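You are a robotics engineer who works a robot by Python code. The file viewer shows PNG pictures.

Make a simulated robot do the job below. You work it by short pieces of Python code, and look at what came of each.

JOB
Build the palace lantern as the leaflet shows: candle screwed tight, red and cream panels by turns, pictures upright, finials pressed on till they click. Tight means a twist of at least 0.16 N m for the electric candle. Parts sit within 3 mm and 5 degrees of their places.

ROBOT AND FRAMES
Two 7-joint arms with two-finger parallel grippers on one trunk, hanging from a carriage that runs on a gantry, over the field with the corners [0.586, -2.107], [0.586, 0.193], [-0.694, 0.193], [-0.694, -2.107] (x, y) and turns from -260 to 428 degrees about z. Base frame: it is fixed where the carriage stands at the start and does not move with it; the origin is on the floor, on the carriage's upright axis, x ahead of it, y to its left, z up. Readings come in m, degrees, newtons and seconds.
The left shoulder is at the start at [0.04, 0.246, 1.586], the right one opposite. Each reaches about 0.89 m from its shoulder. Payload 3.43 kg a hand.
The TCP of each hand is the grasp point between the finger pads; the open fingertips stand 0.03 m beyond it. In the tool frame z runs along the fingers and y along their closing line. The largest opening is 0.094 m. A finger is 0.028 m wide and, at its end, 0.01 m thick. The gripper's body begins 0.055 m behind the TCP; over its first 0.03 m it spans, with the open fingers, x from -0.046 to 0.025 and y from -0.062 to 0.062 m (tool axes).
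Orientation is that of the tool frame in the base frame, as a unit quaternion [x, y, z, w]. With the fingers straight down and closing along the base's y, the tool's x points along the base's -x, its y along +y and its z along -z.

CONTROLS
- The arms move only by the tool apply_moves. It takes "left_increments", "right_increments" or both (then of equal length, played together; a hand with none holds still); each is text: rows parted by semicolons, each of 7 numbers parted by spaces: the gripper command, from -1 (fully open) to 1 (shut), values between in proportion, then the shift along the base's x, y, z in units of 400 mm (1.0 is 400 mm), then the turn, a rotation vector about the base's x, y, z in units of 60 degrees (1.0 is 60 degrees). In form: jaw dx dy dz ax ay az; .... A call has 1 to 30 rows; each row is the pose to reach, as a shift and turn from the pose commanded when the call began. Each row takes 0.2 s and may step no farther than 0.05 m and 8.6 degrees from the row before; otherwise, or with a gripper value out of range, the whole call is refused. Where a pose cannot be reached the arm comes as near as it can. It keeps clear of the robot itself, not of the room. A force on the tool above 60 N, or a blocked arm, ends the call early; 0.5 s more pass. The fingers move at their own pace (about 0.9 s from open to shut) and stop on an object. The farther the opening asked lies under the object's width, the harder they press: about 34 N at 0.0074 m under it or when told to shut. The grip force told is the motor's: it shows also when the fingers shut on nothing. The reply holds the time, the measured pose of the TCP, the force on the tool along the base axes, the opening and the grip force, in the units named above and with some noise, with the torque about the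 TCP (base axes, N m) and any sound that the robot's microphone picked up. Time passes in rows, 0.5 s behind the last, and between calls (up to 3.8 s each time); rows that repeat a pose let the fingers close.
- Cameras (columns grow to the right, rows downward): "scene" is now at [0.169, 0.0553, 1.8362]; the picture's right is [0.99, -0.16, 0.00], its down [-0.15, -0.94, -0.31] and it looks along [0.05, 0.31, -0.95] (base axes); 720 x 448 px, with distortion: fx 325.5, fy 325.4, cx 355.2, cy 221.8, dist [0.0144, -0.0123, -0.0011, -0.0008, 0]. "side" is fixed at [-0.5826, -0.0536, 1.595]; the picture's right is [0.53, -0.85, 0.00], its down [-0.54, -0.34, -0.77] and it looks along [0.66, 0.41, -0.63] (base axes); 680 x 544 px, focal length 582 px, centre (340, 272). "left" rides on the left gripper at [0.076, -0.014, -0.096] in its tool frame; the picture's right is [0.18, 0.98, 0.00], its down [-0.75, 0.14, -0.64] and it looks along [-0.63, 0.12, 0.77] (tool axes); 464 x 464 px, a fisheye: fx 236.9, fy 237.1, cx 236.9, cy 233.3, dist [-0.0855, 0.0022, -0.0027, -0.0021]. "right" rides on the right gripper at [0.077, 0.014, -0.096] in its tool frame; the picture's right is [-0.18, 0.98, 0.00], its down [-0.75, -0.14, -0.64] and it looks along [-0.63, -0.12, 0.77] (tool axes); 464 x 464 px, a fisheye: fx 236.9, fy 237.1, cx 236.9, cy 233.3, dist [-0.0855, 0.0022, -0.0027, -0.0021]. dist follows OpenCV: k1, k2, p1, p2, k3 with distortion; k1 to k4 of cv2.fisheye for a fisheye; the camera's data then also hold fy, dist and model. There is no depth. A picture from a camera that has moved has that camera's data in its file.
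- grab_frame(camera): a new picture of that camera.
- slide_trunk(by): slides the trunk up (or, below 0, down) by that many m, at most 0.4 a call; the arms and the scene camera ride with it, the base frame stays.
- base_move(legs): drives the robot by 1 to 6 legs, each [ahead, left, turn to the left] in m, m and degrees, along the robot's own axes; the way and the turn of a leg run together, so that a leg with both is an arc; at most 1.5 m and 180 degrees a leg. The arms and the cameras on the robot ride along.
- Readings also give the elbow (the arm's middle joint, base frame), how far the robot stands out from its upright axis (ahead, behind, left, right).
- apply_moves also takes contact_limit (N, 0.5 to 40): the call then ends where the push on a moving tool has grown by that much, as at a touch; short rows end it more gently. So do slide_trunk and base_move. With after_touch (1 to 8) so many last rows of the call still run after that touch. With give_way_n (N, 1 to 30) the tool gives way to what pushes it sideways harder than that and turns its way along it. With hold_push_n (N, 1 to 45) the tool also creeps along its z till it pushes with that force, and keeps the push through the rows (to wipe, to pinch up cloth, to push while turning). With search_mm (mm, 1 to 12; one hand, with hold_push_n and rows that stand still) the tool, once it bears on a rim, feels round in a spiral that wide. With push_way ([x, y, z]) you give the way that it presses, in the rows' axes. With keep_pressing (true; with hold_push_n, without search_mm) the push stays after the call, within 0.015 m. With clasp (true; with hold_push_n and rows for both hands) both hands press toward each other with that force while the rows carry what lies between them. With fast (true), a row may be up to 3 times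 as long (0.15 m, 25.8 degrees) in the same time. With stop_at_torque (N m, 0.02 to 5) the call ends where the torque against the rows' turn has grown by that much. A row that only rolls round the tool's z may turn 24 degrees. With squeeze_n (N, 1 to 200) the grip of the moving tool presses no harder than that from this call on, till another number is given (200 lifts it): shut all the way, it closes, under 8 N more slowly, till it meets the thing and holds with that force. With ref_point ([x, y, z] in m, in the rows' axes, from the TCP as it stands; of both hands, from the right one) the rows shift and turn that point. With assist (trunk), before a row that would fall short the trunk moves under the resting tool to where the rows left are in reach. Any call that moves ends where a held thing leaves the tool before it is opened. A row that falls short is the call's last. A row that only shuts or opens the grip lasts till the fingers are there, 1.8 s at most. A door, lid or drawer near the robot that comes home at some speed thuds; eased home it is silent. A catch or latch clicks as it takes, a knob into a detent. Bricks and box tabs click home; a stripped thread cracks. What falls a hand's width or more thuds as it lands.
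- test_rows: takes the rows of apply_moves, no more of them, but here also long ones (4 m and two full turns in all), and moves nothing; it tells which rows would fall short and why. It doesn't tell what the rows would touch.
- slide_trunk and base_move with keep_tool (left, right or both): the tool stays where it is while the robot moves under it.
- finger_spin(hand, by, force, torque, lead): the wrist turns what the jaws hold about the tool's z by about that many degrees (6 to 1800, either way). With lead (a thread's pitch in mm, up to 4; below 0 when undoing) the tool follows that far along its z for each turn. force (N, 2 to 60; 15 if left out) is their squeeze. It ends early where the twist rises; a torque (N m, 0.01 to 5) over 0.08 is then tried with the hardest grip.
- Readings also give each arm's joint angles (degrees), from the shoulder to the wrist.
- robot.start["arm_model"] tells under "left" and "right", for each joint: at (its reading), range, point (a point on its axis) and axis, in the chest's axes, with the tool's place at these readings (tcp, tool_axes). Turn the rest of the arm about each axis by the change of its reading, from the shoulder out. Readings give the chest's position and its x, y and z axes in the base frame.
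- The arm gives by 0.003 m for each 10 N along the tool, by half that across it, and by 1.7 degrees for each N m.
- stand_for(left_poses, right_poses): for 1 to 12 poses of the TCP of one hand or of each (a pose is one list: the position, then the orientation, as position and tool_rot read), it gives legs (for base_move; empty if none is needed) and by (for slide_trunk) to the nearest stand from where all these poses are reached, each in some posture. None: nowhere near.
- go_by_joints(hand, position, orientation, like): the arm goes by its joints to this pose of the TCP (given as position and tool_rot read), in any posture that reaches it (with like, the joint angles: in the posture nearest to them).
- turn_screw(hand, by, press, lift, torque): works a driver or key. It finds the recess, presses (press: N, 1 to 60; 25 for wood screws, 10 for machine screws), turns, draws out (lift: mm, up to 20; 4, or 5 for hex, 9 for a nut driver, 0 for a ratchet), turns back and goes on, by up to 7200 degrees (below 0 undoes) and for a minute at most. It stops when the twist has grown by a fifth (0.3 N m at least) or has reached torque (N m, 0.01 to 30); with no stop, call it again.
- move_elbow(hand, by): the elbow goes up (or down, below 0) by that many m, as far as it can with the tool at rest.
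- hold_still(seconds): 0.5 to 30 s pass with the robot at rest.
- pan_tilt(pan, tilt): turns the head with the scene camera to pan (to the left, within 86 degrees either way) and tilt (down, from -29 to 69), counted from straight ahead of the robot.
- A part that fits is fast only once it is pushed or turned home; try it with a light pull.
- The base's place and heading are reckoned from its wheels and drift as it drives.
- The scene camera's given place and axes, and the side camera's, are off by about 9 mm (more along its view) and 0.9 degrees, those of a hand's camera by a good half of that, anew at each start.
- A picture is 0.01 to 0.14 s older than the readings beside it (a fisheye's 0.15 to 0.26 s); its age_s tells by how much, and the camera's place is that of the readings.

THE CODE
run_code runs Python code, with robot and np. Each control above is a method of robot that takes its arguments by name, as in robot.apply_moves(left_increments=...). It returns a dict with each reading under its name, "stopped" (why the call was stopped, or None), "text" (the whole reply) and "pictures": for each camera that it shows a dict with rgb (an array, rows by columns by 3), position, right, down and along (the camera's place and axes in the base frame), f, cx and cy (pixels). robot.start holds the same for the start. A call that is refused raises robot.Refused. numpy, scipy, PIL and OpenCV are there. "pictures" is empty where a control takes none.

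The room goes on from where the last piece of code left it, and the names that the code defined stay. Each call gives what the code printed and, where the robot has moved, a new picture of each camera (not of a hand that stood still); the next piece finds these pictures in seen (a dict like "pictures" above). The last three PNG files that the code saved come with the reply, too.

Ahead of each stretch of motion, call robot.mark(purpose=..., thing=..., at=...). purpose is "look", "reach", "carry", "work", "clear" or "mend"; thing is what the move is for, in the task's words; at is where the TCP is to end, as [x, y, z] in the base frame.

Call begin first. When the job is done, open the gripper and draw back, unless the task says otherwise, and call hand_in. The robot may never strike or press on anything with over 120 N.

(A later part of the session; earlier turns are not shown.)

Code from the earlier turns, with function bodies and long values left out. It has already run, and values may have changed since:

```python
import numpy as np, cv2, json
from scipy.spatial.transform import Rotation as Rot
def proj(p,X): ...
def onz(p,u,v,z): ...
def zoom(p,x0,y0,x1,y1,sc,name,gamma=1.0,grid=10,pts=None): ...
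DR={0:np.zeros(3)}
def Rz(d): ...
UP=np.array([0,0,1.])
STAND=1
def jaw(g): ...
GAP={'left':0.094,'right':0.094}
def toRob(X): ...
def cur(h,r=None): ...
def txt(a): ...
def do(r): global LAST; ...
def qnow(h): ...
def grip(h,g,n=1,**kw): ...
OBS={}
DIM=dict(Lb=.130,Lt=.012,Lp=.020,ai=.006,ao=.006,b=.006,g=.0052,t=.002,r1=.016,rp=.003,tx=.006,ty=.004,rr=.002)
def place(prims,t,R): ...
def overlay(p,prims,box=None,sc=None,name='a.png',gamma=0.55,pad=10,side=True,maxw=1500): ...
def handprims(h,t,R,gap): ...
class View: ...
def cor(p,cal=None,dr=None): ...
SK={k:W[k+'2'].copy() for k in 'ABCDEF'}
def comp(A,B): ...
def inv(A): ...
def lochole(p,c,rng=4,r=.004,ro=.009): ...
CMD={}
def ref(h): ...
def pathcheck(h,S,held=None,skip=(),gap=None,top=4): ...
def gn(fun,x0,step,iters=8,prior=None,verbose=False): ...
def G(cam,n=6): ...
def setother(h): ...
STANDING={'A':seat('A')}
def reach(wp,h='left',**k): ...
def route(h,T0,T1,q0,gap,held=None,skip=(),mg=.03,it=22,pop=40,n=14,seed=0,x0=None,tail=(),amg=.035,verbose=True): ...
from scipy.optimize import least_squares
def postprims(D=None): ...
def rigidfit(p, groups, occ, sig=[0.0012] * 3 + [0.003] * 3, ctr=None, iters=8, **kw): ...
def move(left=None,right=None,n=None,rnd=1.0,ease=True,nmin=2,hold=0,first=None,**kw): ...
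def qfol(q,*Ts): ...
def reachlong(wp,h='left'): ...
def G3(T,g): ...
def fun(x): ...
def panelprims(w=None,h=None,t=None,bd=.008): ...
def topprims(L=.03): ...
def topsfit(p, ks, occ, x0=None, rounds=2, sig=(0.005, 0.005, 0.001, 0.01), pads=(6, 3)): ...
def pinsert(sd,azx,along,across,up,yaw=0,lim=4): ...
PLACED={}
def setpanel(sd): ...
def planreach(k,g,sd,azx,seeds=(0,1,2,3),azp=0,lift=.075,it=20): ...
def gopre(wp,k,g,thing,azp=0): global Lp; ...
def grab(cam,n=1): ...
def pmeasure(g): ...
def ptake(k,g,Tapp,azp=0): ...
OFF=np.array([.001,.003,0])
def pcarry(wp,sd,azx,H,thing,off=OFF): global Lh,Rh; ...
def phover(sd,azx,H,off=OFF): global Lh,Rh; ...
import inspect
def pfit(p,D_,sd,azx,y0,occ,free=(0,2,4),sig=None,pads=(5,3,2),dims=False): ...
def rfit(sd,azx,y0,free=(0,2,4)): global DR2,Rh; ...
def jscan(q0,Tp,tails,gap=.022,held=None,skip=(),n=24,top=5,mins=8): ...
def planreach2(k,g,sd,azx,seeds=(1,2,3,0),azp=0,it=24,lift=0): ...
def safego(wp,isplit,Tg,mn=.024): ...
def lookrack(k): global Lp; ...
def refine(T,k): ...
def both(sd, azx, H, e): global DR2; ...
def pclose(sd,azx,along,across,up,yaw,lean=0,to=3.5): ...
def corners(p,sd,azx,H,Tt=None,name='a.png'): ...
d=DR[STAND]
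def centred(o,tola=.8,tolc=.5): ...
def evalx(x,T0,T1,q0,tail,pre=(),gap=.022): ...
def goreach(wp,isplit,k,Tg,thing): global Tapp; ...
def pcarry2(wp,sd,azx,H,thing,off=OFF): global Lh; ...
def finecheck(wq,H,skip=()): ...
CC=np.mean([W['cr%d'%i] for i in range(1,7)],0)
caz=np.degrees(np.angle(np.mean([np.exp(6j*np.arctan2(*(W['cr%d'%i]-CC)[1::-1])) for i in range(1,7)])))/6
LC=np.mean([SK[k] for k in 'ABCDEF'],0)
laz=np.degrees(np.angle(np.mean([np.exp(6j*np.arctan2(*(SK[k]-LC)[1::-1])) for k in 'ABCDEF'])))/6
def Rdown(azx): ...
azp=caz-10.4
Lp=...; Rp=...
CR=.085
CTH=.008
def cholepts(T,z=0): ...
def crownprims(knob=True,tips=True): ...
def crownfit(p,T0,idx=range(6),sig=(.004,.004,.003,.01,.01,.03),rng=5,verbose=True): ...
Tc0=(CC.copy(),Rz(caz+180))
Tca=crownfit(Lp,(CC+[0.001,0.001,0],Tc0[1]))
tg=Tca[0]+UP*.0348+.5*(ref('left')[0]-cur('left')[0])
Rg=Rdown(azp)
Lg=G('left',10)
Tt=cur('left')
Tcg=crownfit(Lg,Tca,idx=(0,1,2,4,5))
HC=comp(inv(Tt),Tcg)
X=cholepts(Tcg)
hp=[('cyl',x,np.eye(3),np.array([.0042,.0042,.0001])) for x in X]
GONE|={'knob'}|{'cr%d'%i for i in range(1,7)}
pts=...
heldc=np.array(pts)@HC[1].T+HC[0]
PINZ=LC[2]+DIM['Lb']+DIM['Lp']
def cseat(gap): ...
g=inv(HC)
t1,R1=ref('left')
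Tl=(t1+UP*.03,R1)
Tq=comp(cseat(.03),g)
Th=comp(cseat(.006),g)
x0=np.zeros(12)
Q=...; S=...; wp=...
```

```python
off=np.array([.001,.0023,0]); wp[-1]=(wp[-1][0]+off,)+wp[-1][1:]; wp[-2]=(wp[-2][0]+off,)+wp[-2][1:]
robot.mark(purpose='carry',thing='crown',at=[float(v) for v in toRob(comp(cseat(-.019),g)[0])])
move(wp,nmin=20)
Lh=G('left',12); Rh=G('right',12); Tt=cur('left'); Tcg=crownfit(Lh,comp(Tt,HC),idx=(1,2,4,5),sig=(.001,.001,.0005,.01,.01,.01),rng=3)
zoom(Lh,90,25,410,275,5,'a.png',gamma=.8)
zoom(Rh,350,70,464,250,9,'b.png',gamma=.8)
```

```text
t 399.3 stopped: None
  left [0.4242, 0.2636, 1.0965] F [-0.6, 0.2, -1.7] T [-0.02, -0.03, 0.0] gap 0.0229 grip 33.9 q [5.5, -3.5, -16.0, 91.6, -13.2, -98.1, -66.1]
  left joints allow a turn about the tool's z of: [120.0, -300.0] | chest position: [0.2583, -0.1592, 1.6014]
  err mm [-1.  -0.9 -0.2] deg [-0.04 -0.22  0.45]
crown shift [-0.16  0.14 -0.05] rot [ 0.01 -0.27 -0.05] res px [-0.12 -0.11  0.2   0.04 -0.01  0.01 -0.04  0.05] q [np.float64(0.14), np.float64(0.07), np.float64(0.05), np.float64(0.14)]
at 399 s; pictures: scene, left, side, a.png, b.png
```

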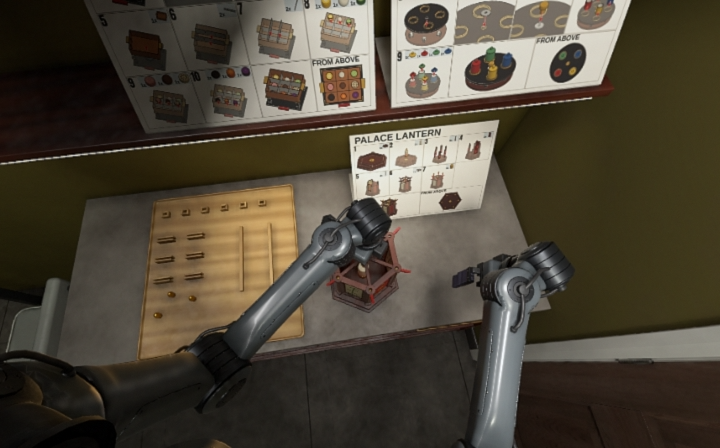

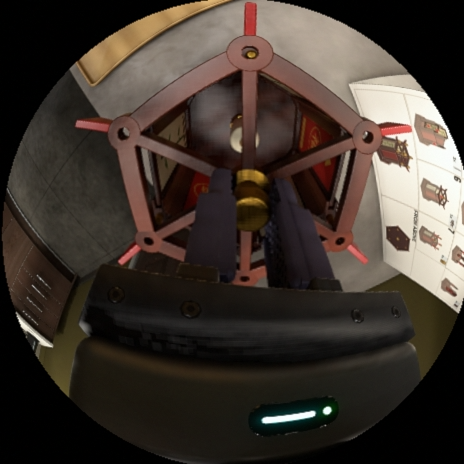

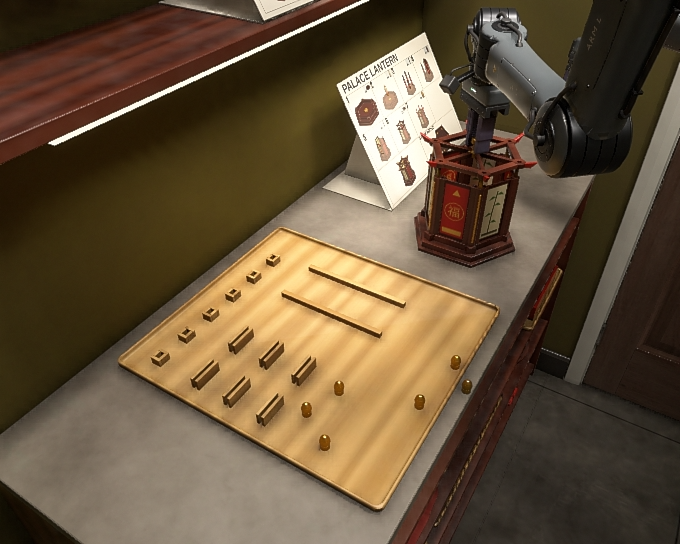

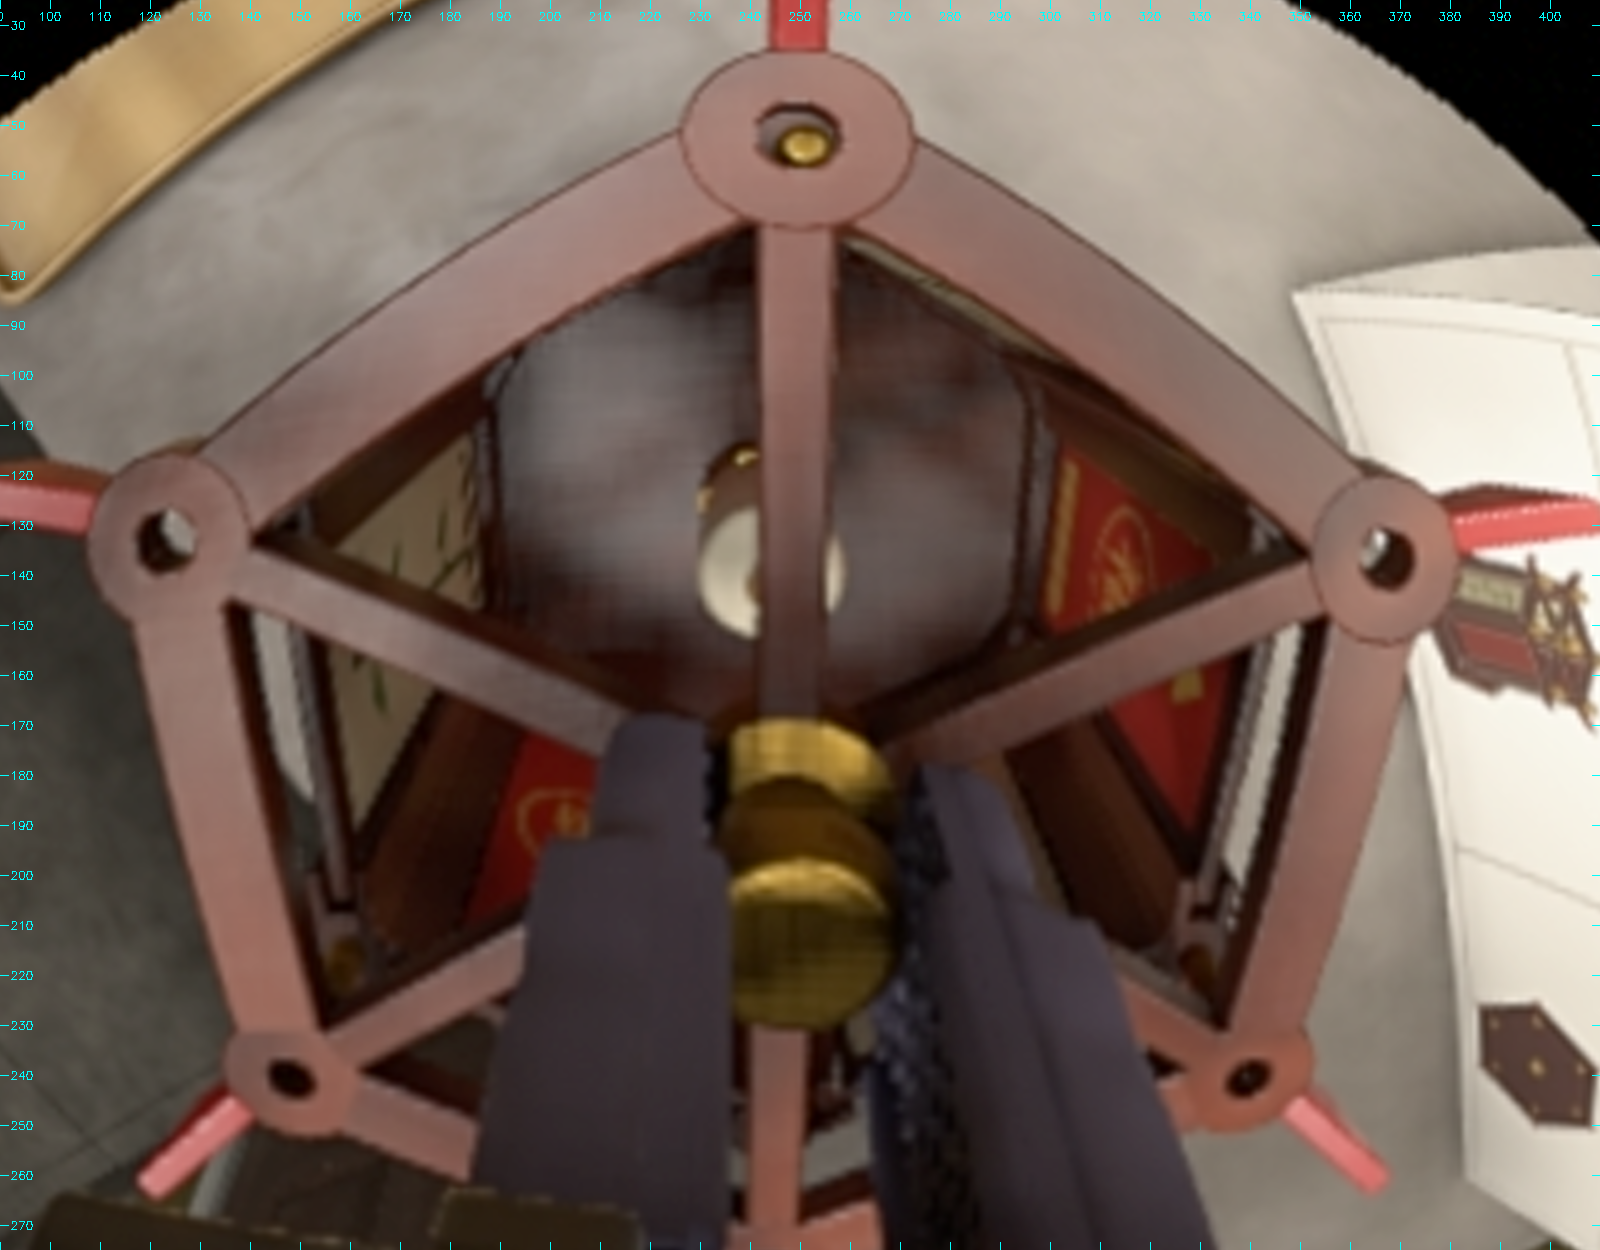

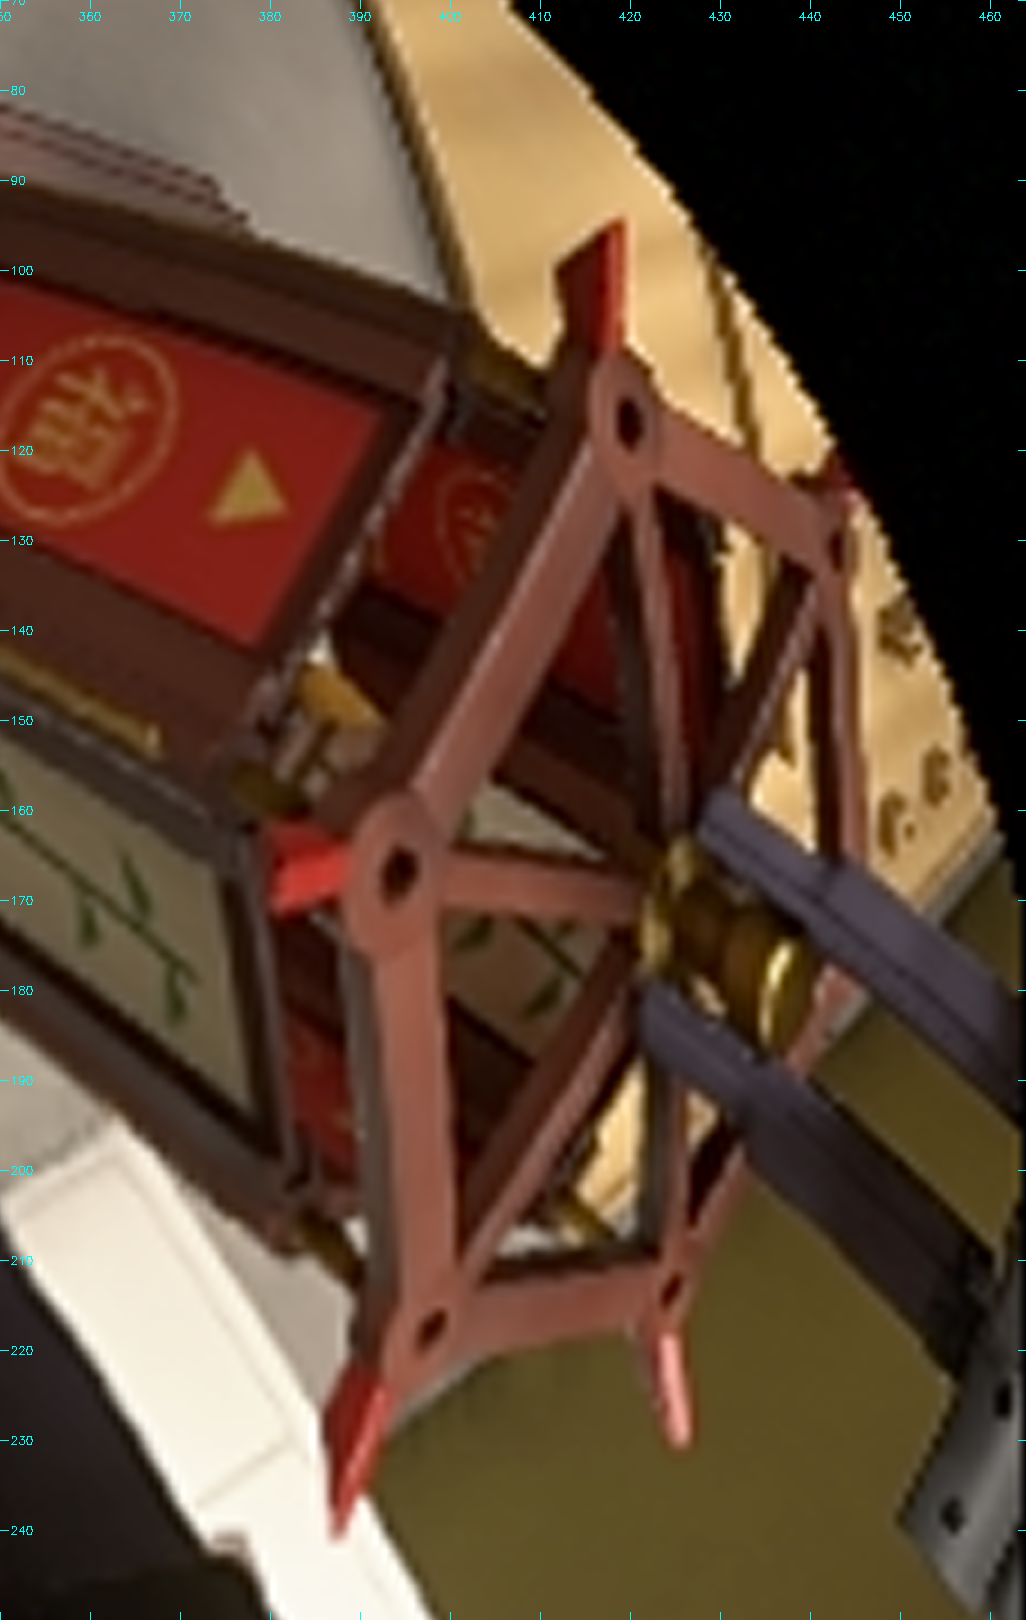

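```python
def locpin(p,c,r=.0031,rng=5,ro=.0040,hole=None):
    # gold disc (yellow = r+g-2b) centroid near the projected point c
    q=cor(p); u0=proj(q,c)[0]; im=p['rgb'].astype(np.float32); yel=(im[...,0]+im[...,1])/2-im[...,2]; yel=yel/(im.sum(2)/3+25)
    ss=6; U,V=np.meshgrid(np.arange(u0[0]-12,u0[0]+12,1/ss),np.arange(u0[1]-12,u0[1]+12,1/ss)); Y=cv2.remap(yel,U.astype(np.float32),V.astype(np.float32),cv2.INTER_CUBIC)
    lum=cv2.remap(im[...,1],U.astype(np.float32),V.astype(np.float32),cv2.INTER_CUBIC)
    m=Y>0.5*(np.percentile(Y,97)+np.median(Y)); from scipy.ndimage import label,binary_fill_holes
    m=binary_fill_holes(m); L,n=label(m); i=np.argmax([(L==j+1).sum() for j in range(n)])+1; m=L==i
    return np.array([U[m].mean(),V[m].mean()]),np.sqrt(m.sum()/np.pi)/ss,(U[m].min(),U[m].max(),V[m].min(),V[m].max())
def crownrel(Lh,Tcg,show=True):
    Tt=cur('left'); occ=place(crownprims(),*Tcg)+handprims('left',*Tt,.023)+sum([place(panelprims(),*PLACED[s]) for s in PLACED],[])
    ctr=np.r_[LC[:2],1.03]; tf=lambda x:(ctr+x[:3]-Rz(np.degrees(x[3]))@ctr,Rz(np.degrees(x[3])))
    pinF=SK['F']+UP*(DIM['Lb']+DIM['Lp']); uv,rad,bb=locpin(Lh,pinF+OFF); print('pin px',uv.round(2),round(rad,2),np.round(bb,1))
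    Pa=onz(cor(Lh),uv,PINZ); Pa=np.array(Pa).reshape(-1)[:3]; hb=cholepts(Tcg,-CTH)
    print('hole0 - pinF mm',((hb[0]-Pa)*1000).round(2),' pin apparent-model',((Pa-pinF)*1000).round(2))
    x=np.r_[(Pa-pinF)[:2],0,0]
    for pad in(4,3):
        Vs=[]
        for k in 'BD':
            u=proj(cor(Lh),tf(x)[0]+tf(x)[1]@(SK[k]+UP*DIM['Lb']))[0]
            Vs.append(View(Lh,place(place(postprims(),*STANDING[k]),*tf(x)),occ=occ,pad=pad,grow=1,keep=lambda U,V,u=u:(U-u[0])**2+(V-u[1])**2<22**2))
        def fun(y):
            T=tf(y); return np.concatenate([v.res(place(place(postprims(),*STANDING[k]),*T)) for v,k in zip(Vs,'BD')]+[((T[0]+T[1]@pinF-Pa)[:2])/.0002*.04])
        x,sd,c_,rms=gn(fun,x,[.0004]*3+[.004],6,(np.r_[OFF,0],np.array([.005,.005,.001,.01])))
    print('lantern shift',(x[:3]*1000).round(2),'yaw %.2f'%np.degrees(x[3]),'sd',(sd[:3]*1000).round(2),np.degrees(sd[3]).round(2)); D_=tf(x)
    Tr=comp(inv(D_),Tcg); S0=cseat(0); d=Tr[0]-S0[0]; rv=np.degrees(Rot.from_matrix(Tr[1]@S0[1].T).as_rotvec()); print('LEFT crown - seat mm',(d*1000).round(2),'rot',rv.round(2))
    if show:
        pr=sum([place(postprims(),*comp(D_,STANDING[k])) for k in 'ABDE'],[])+place(crownprims(),*Tcg)
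        overlay(Lh,pr,name='a.png',box=(135,185,185,250),sc=11); overlay(Lh,pr,name='b.png',box=(305,185,355,250),sc=11)
        overlay(Lh,place(postprims(),*comp(D_,STANDING['F']))[-2:-1],name='c.png',box=(234,40,266,66),sc=22)
    return d,rv
d,rv=crownrel(Lh,Tcg)
pan=sum([place(panelprims(),*PLACED[s]) for s in PLACED],[])
DRp=rigidfit(Rp,[place(postprims(),*STANDING[k]) for k in 'ABCDEF'],pan,sig=[.003]*3+[.004]*3,ctr=np.r_[LC[:2],1.04],pad=3,grow=1,iters=8,keep=lambda U,V:U>365)
DRp=comp(rigidfit(Rp,[place(postprims(),*comp(DRp,STANDING[k])) for k in 'ABCDEF'],place(pan,*DRp),sig=[.001]*3+[.002]*3,ctr=np.r_[LC[:2],1.04],pad=2,grow=1,iters=6,keep=lambda U,V:U>365),DRp)
def crownR(Rh,d,rv):
    S0=cseat(0); T0=comp(DRp,(S0[0]+d,Rot.from_rotvec(np.radians(rv)).as_matrix()@S0[1])); p=dict(Rp); p['rgb']=Rh['rgb']
    T=crownfit(p,T0,sig=(.003,.003,.003,.005,.005,.02),rng=2.5); Tr=comp(inv(DRp),T); d2=Tr[0]-S0[0]; rv2=np.degrees(Rot.from_matrix(Tr[1]@S0[1].T).as_rotvec()); print('RIGHT crown - seat mm',(d2*1000).round(2),'rot',rv2.round(2),'across view %.2f'%(d2@[.5,.866,0]*1000),'(left: %.2f)'%(d@[.5,.866,0]*1000)); return d2,rv2
d2,rv2=crownR(Rh,d,rv)
```

```text
pin px [250.79  54.48] 5.13 [244.7 256.8  50.2  58.5]
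Traceback (most recent call last):
  File "code248", line 31, in <module>
    d,rv=crownrel(Lh,Tcg)
         ~~~~~~~~^^^^^^^^
  File "code248", line 13, in crownrel
    Pa=onz(cor(Lh),uv,PINZ); Pa=np.array(Pa).reshape(-1)[:3]; hb=cholepts(Tcg,-CTH)
TypeError: onz() missing 1 required positional argument: 'z'
at 399 s; pictures: none, as the robot has not moved
```

```python
src=inspect.getsource(crownrel).replace("onz(cor(Lh),uv,PINZ)","onz(cor(Lh),uv[0],uv[1],PINZ)")
exec(src)
d,rv=crownrel(Lh,Tcg)
pan=sum([place(panelprims(),*PLACED[s]) for s in PLACED],[])
DRp=rigidfit(Rp,[place(postprims(),*STANDING[k]) for k in 'ABCDEF'],pan,sig=[.003]*3+[.004]*3,ctr=np.r_[LC[:2],1.04],pad=3,grow=1,iters=8,keep=lambda U,V:U>365)
DRp=comp(rigidfit(Rp,[place(postprims(),*comp(DRp,STANDING[k])) for k in 'ABCDEF'],place(pan,*DRp),sig=[.001]*3+[.002]*3,ctr=np.r_[LC[:2],1.04],pad=2,grow=1,iters=6,keep=lambda U,V:U>365),DRp)
def crownR(Rh,d,rv):
    S0=cseat(0); T0=comp(DRp,(S0[0]+d,Rot.from_rotvec(np.radians(rv)).as_matrix()@S0[1])); p=dict(Rp); p['rgb']=Rh['rgb']
    T=crownfit(p,T0,sig=(.003,.003,.003,.005,.005,.02),rng=2.5); Tr=comp(inv(DRp),T); d2=Tr[0]-S0[0]; rv2=np.degrees(Rot.from_matrix(Tr[1]@S0[1].T).as_rotvec()); print('RIGHT crown - seat mm',(d2*1000).round(2),'rot',rv2.round(2),'across view %.2f'%(d2@[.5,.866,0]*1000),'(left: %.2f)'%(d@[.5,.866,0]*1000)); return d2,rv2
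d2,rv2=crownR(Rh,d,rv)
```

```text
pin px [250.79  54.48] 5.13 [244.7 256.8  50.2  58.5]
hole0 - pinF mm [-1.   -1.05  5.13]  pin apparent-model [ 0.87  1.98 -0.  ]
lantern shift [ 1.33  2.85 -0.16] yaw -0.05 sd [0.57 0.43 0.64] 0.29
LEFT crown - seat mm [-1.31 -1.36  5.94] rot [-0.03 -0.48  0.45]
rigid [1.24 1.51 0.33] [-0.09 -0.14  0.01] sd [0.36 0.35 0.42] rms 0.051
rigid [ 0.08  0.14 -0.07] [-0.01 -0.08  0.02] sd [0.35 0.33 0.37] rms 0.042
crown shift [-0.15  0.21  0.3 ] rot [ 0.44  0.74 -0.15] res px [-0.39 -1.23  0.02  0.12  0.08 -0.06  0.04  0.02 -0.07  0.03  0.07  0.08] q [np.float64(0.74), np.float64(0.19), np.float64(0.13), np.float64(0.15), np.float64(0.13), np.float64(0.33)]
RIGHT crown - seat mm [-1.45 -1.15  6.24] rot [0.42 0.26 0.3 ] across view -1.72 (left: -1.83)
at 399 s; pictures: a.png, b.png, c.png
```

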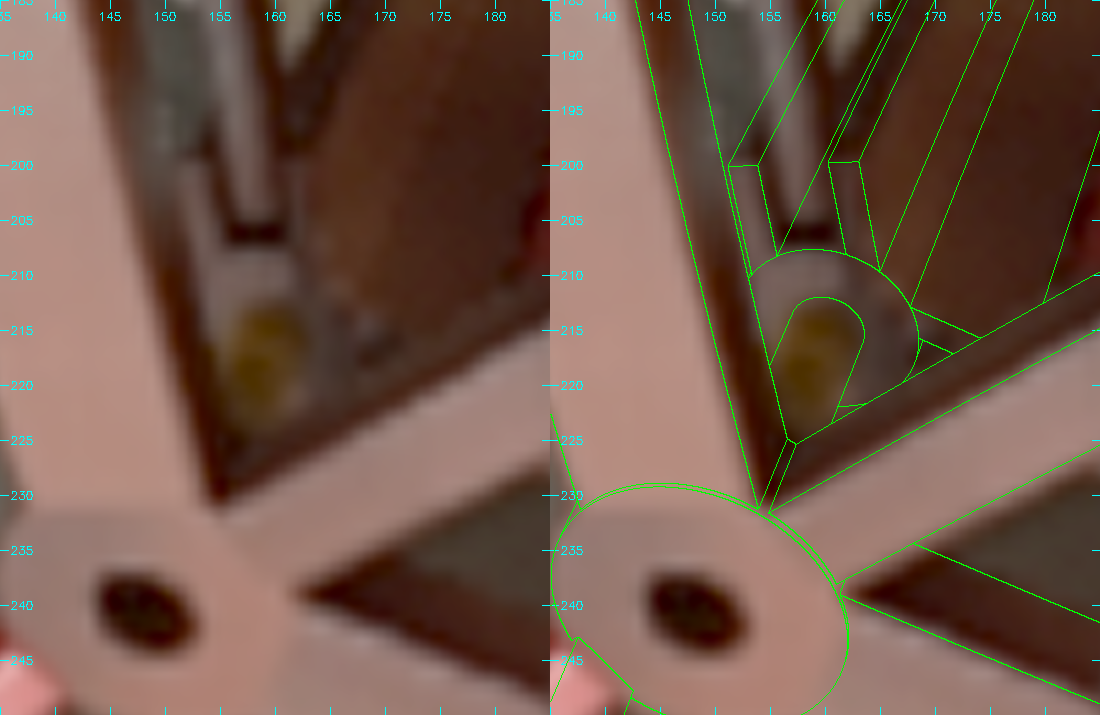

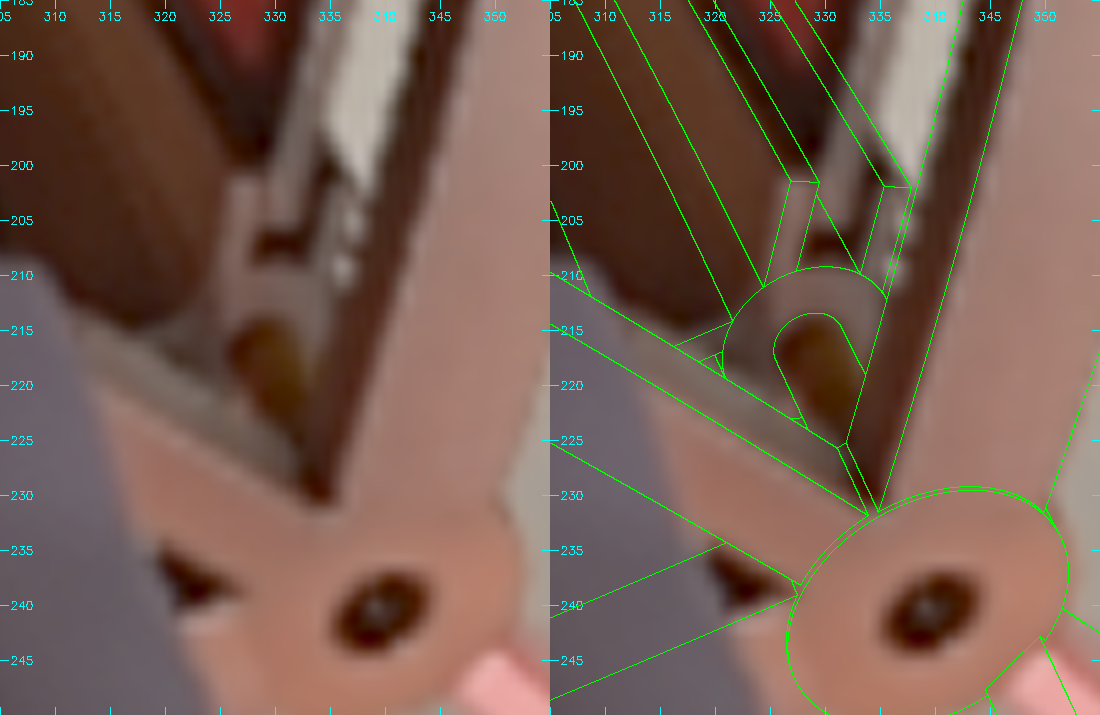

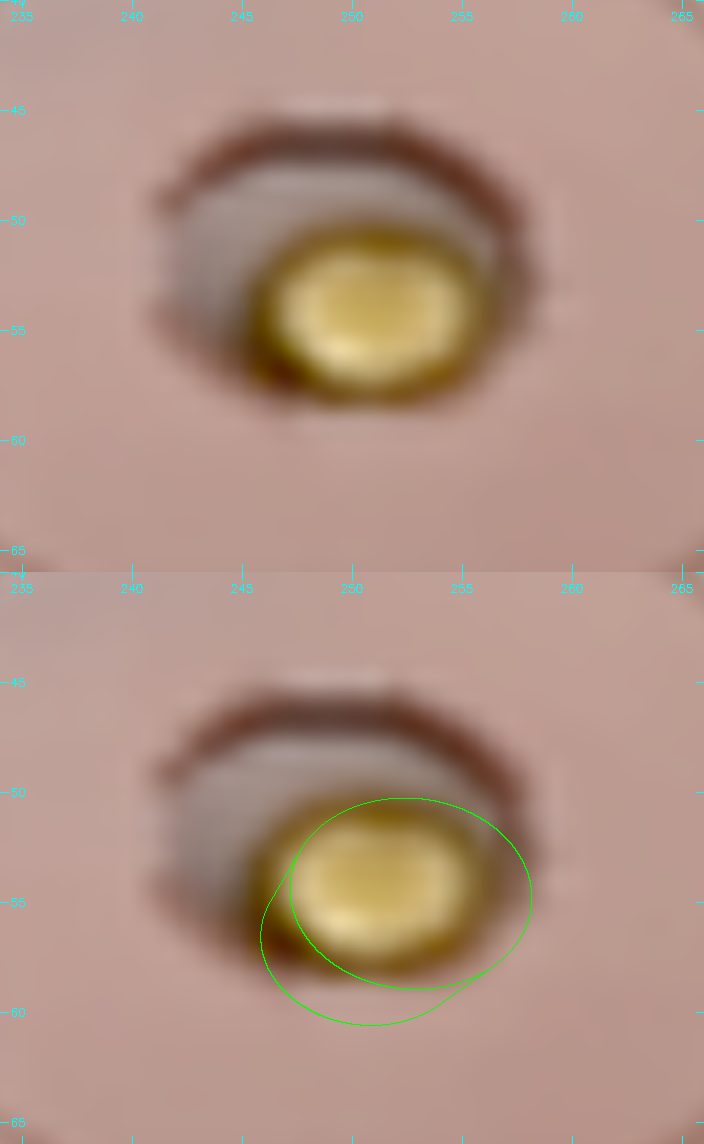

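```python
def zrows(zs,lat,rot=(0,0,0),h='left',g=None,**kw):
    g=GAP[h] if g is None else g; Z=Rz(-np.degrees(DR[STAND][2])); lat=np.array(lat,float)
    rows=[np.r_[jaw(g),Z@np.array([lat[0],lat[1],z])/400,Z@np.array(rot)/60] for z in zs]
    z0=cur(h)[0].copy(); r=robot.apply_moves(**{h+'_increments':txt(np.array(rows))},**kw); do(r); GAP[h]=g; CMD.pop(h,None); m=(cur(h)[0]-z0)*1000; print('  moved mm',m.round(1)); return r,m
robot.mark(purpose='work',thing='crown',at=[float(v) for v in toRob(comp(cseat(-.019),g)[0])])
zs=[-1.5,-3,-4.1,-4.9,-5.6,-6.2,-6.8,-7.4,-8.1,-9,-10.2,-12,-14,-16,-18,-20,-22,-23.3,-24.3,-25.1,-25.8,-26.5,-27.2,-27.9]
r,m=zrows(zs,(0.7,0.65),rot=(0,0,-.2),contact_limit=3.5)
Lh=G('left',12); Rh=G('right',12); Tt=cur('left'); Tcg=crownfit(Lh,comp(Tt,HC),idx=(1,2,4,5),sig=(.001,.001,.0005,.01,.01,.01),rng=3)
if m[2]>-12: d,rv=crownrel(Lh,Tcg); crownR(Rh,d,rv)
else: zoom(Lh,90,25,410,275,5,'a.png',gamma=.8); zoom(Rh,350,70,464,250,9,'b.png',gamma=.8)
```

```text
t 404.2 stopped: stopped in row 22 (left hand): the force on the tool changed by as much as was asked; the commanded pose now lies on the row's line, as far along as the tool got
  left [0.4258, 0.2662, 1.073] F [0.3, 0.0, 0.8] T [-0.05, 0.02, 0.01] gap 0.0229 grip 34.3 q [6.0, -2.9, -16.4, 87.6, -13.4, -94.3, -65.9]
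  left joints allow a turn about the tool's z of: [160.0, -310.0] | chest position: [0.2582, -0.1591, 1.6014]
  moved mm [  1.6   2.6 -23.5]
crown shift [ 0.05 -0.02 -0.24] rot [-0.51 -0.56 -0.06] res px [-0.47 -0.17  0.45  0.01  0.07  0.   -0.09  0.14] q [np.float64(0.56), np.float64(0.41), np.float64(0.3), np.float64(0.51)]
at 404 s; pictures: scene, left, side, a.png, b.png
```

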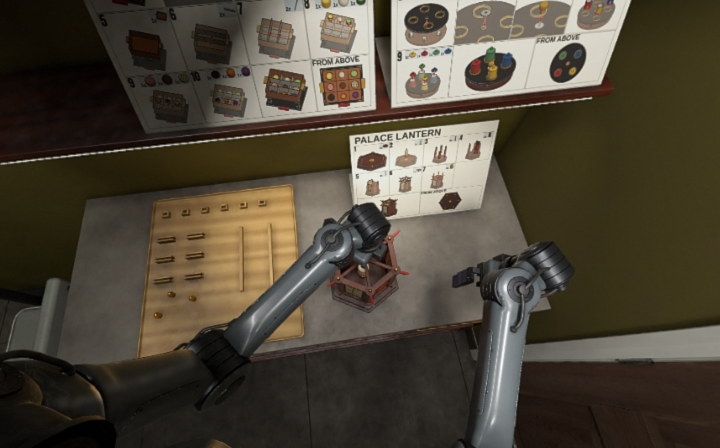

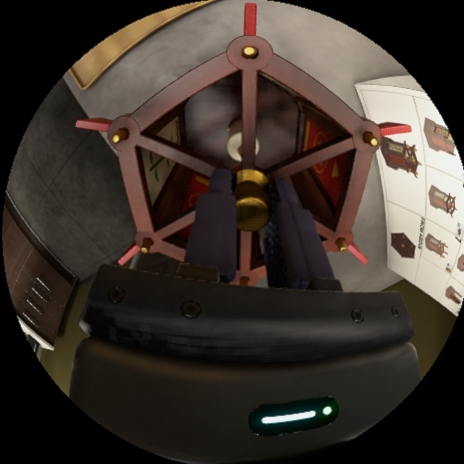

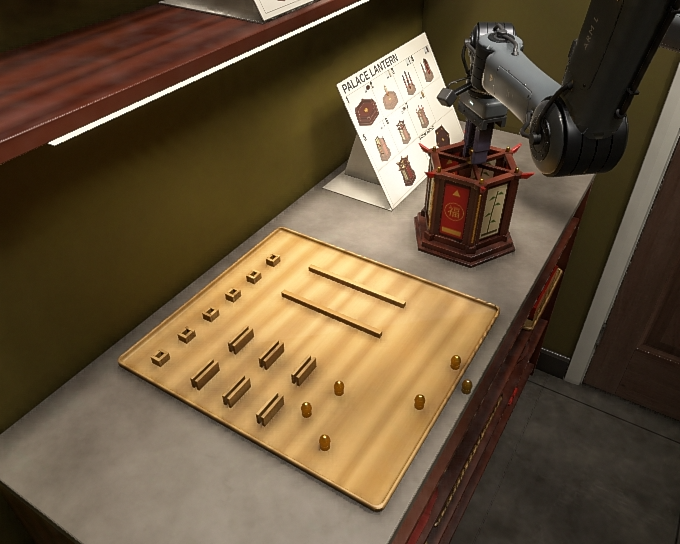

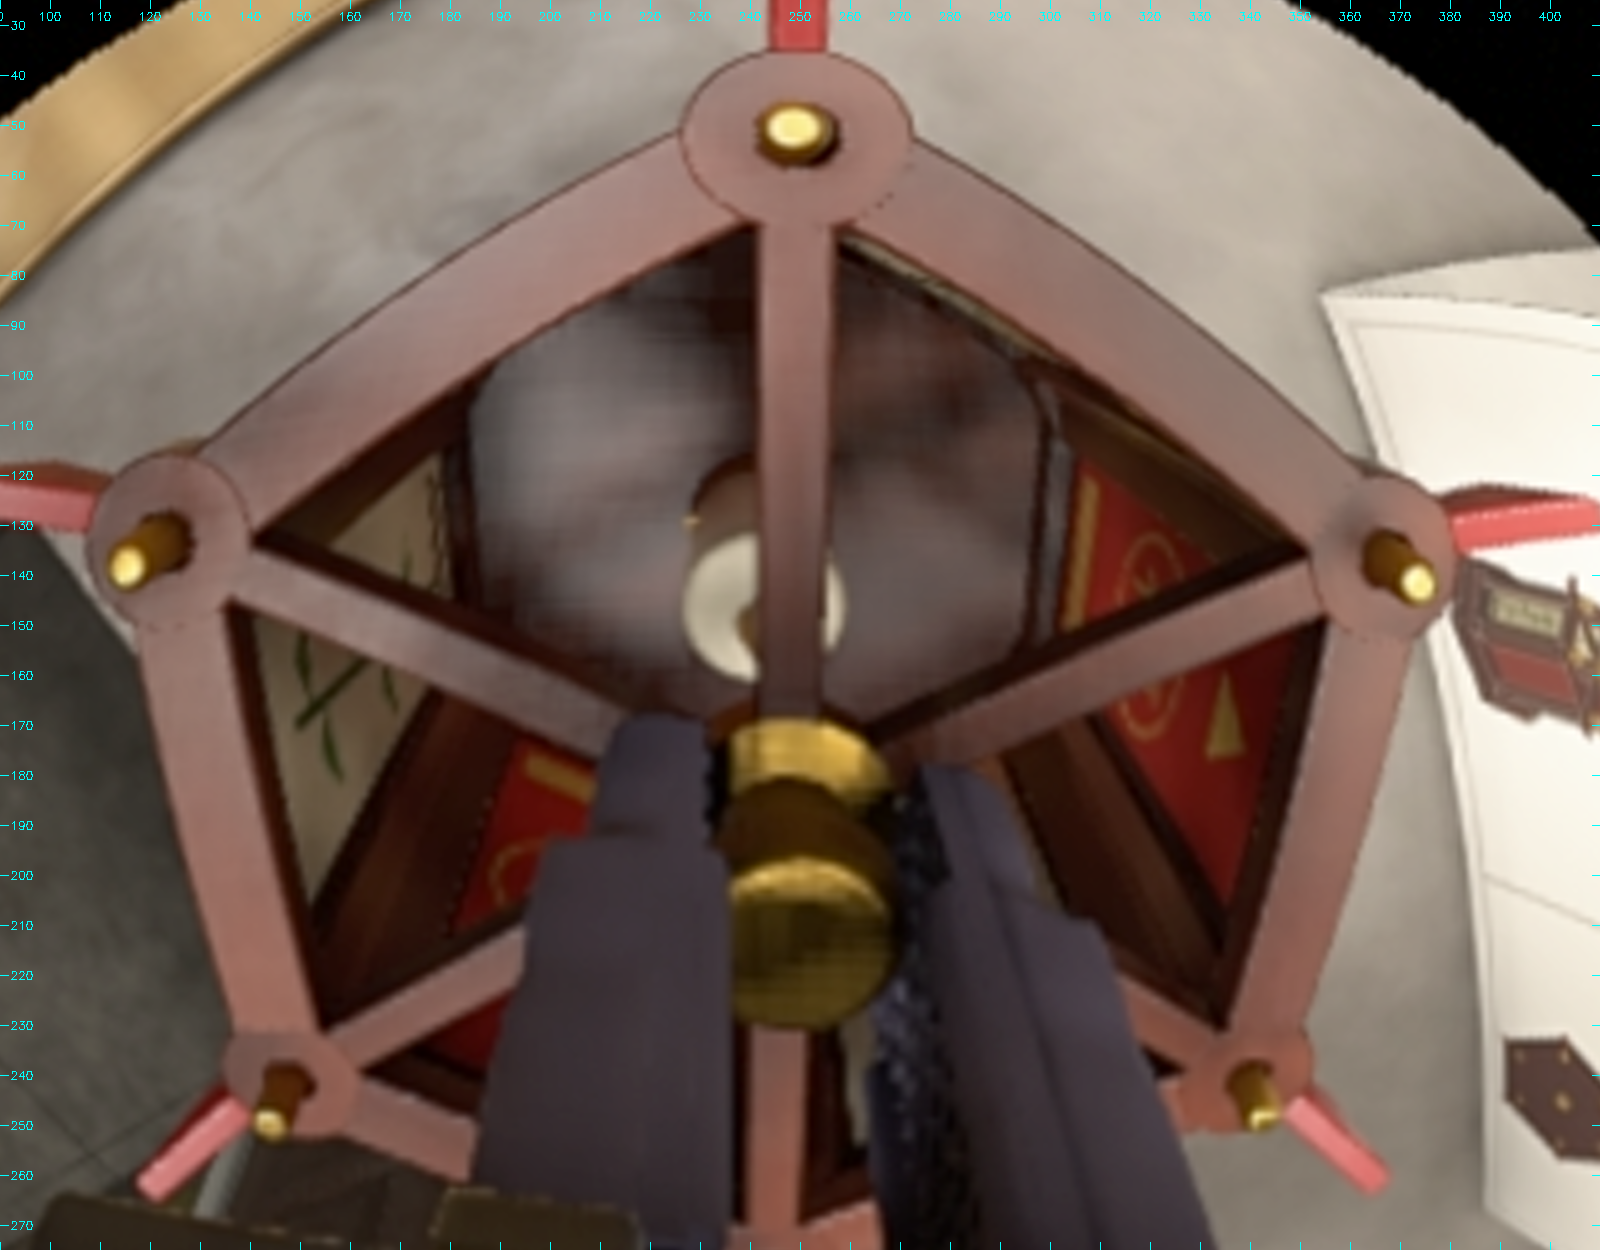

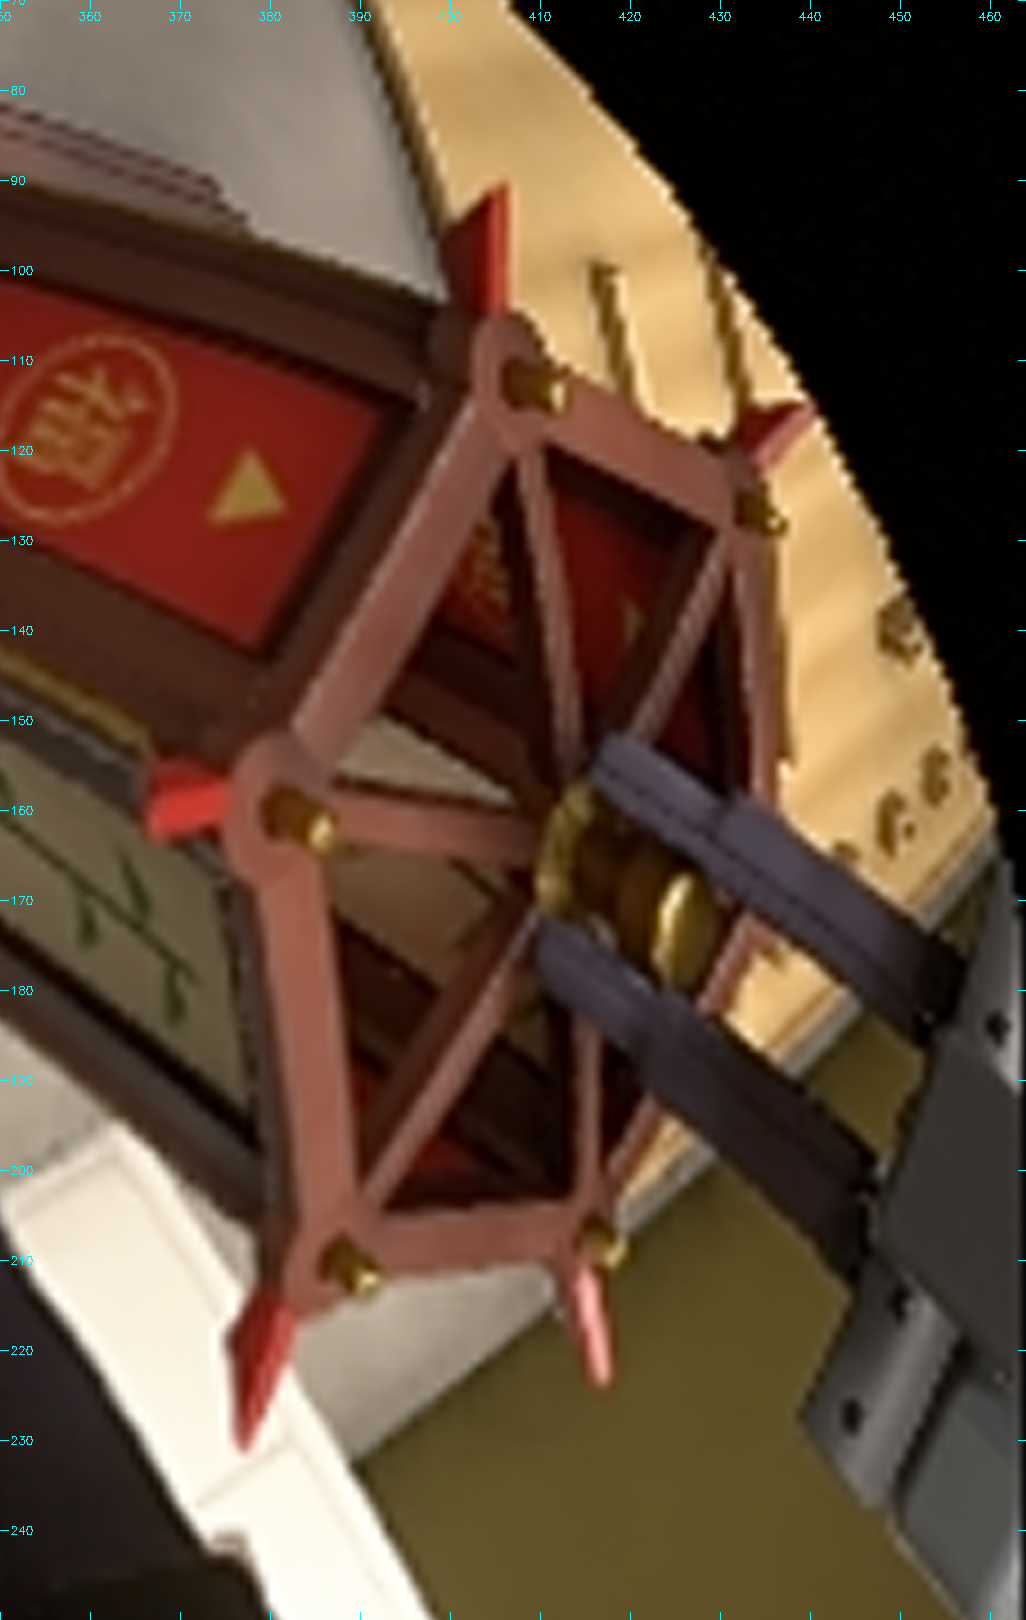

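```python
Lc=Lh; Tcrown=cseat(-.019); CTOP=Tcrown[0][2]; print('crown top',CTOP,'apparent',comp(cur('left'),HC)[0])
for i in range(6):
    Z=Tcrown[1]@Rz(60*i); Z2=Tcrown[1]@Rz(60*i+30)
    OBS['crown%d'%i]=(Tcrown[0]+Z2@np.array([CR*.866,0,-.004]),Z2,np.array([.007,.05,.004]))
    OBS['spoke%d'%i]=(Tcrown[0]+Z@np.array([.048,0,-.004]),Z,np.array([.048,.004,.004]))
    OBS['crtip%d'%i]=(Tcrown[0]+Z@np.array([.114,0,.004]),Z,np.array([.010,.003,.010]))
OBS['knob']=(Tcrown[0]+UP*.013,np.eye(3),np.array([.012,.012,.014]))
S_=G('side',16); zoom(S_,295,345,480,460,9,'a.png',gamma=.8)
zoom(Lp,10,160,60,210,16,'b.png',gamma=.7)
zoom(seen['scene'],140,280,260,365,10,'c.png',gamma=.8)
```

```text
crown top 1.0359730893228503 apparent [0.4276 0.2673 1.0373]
at 404 s; pictures: a.png, b.png, c.png
```

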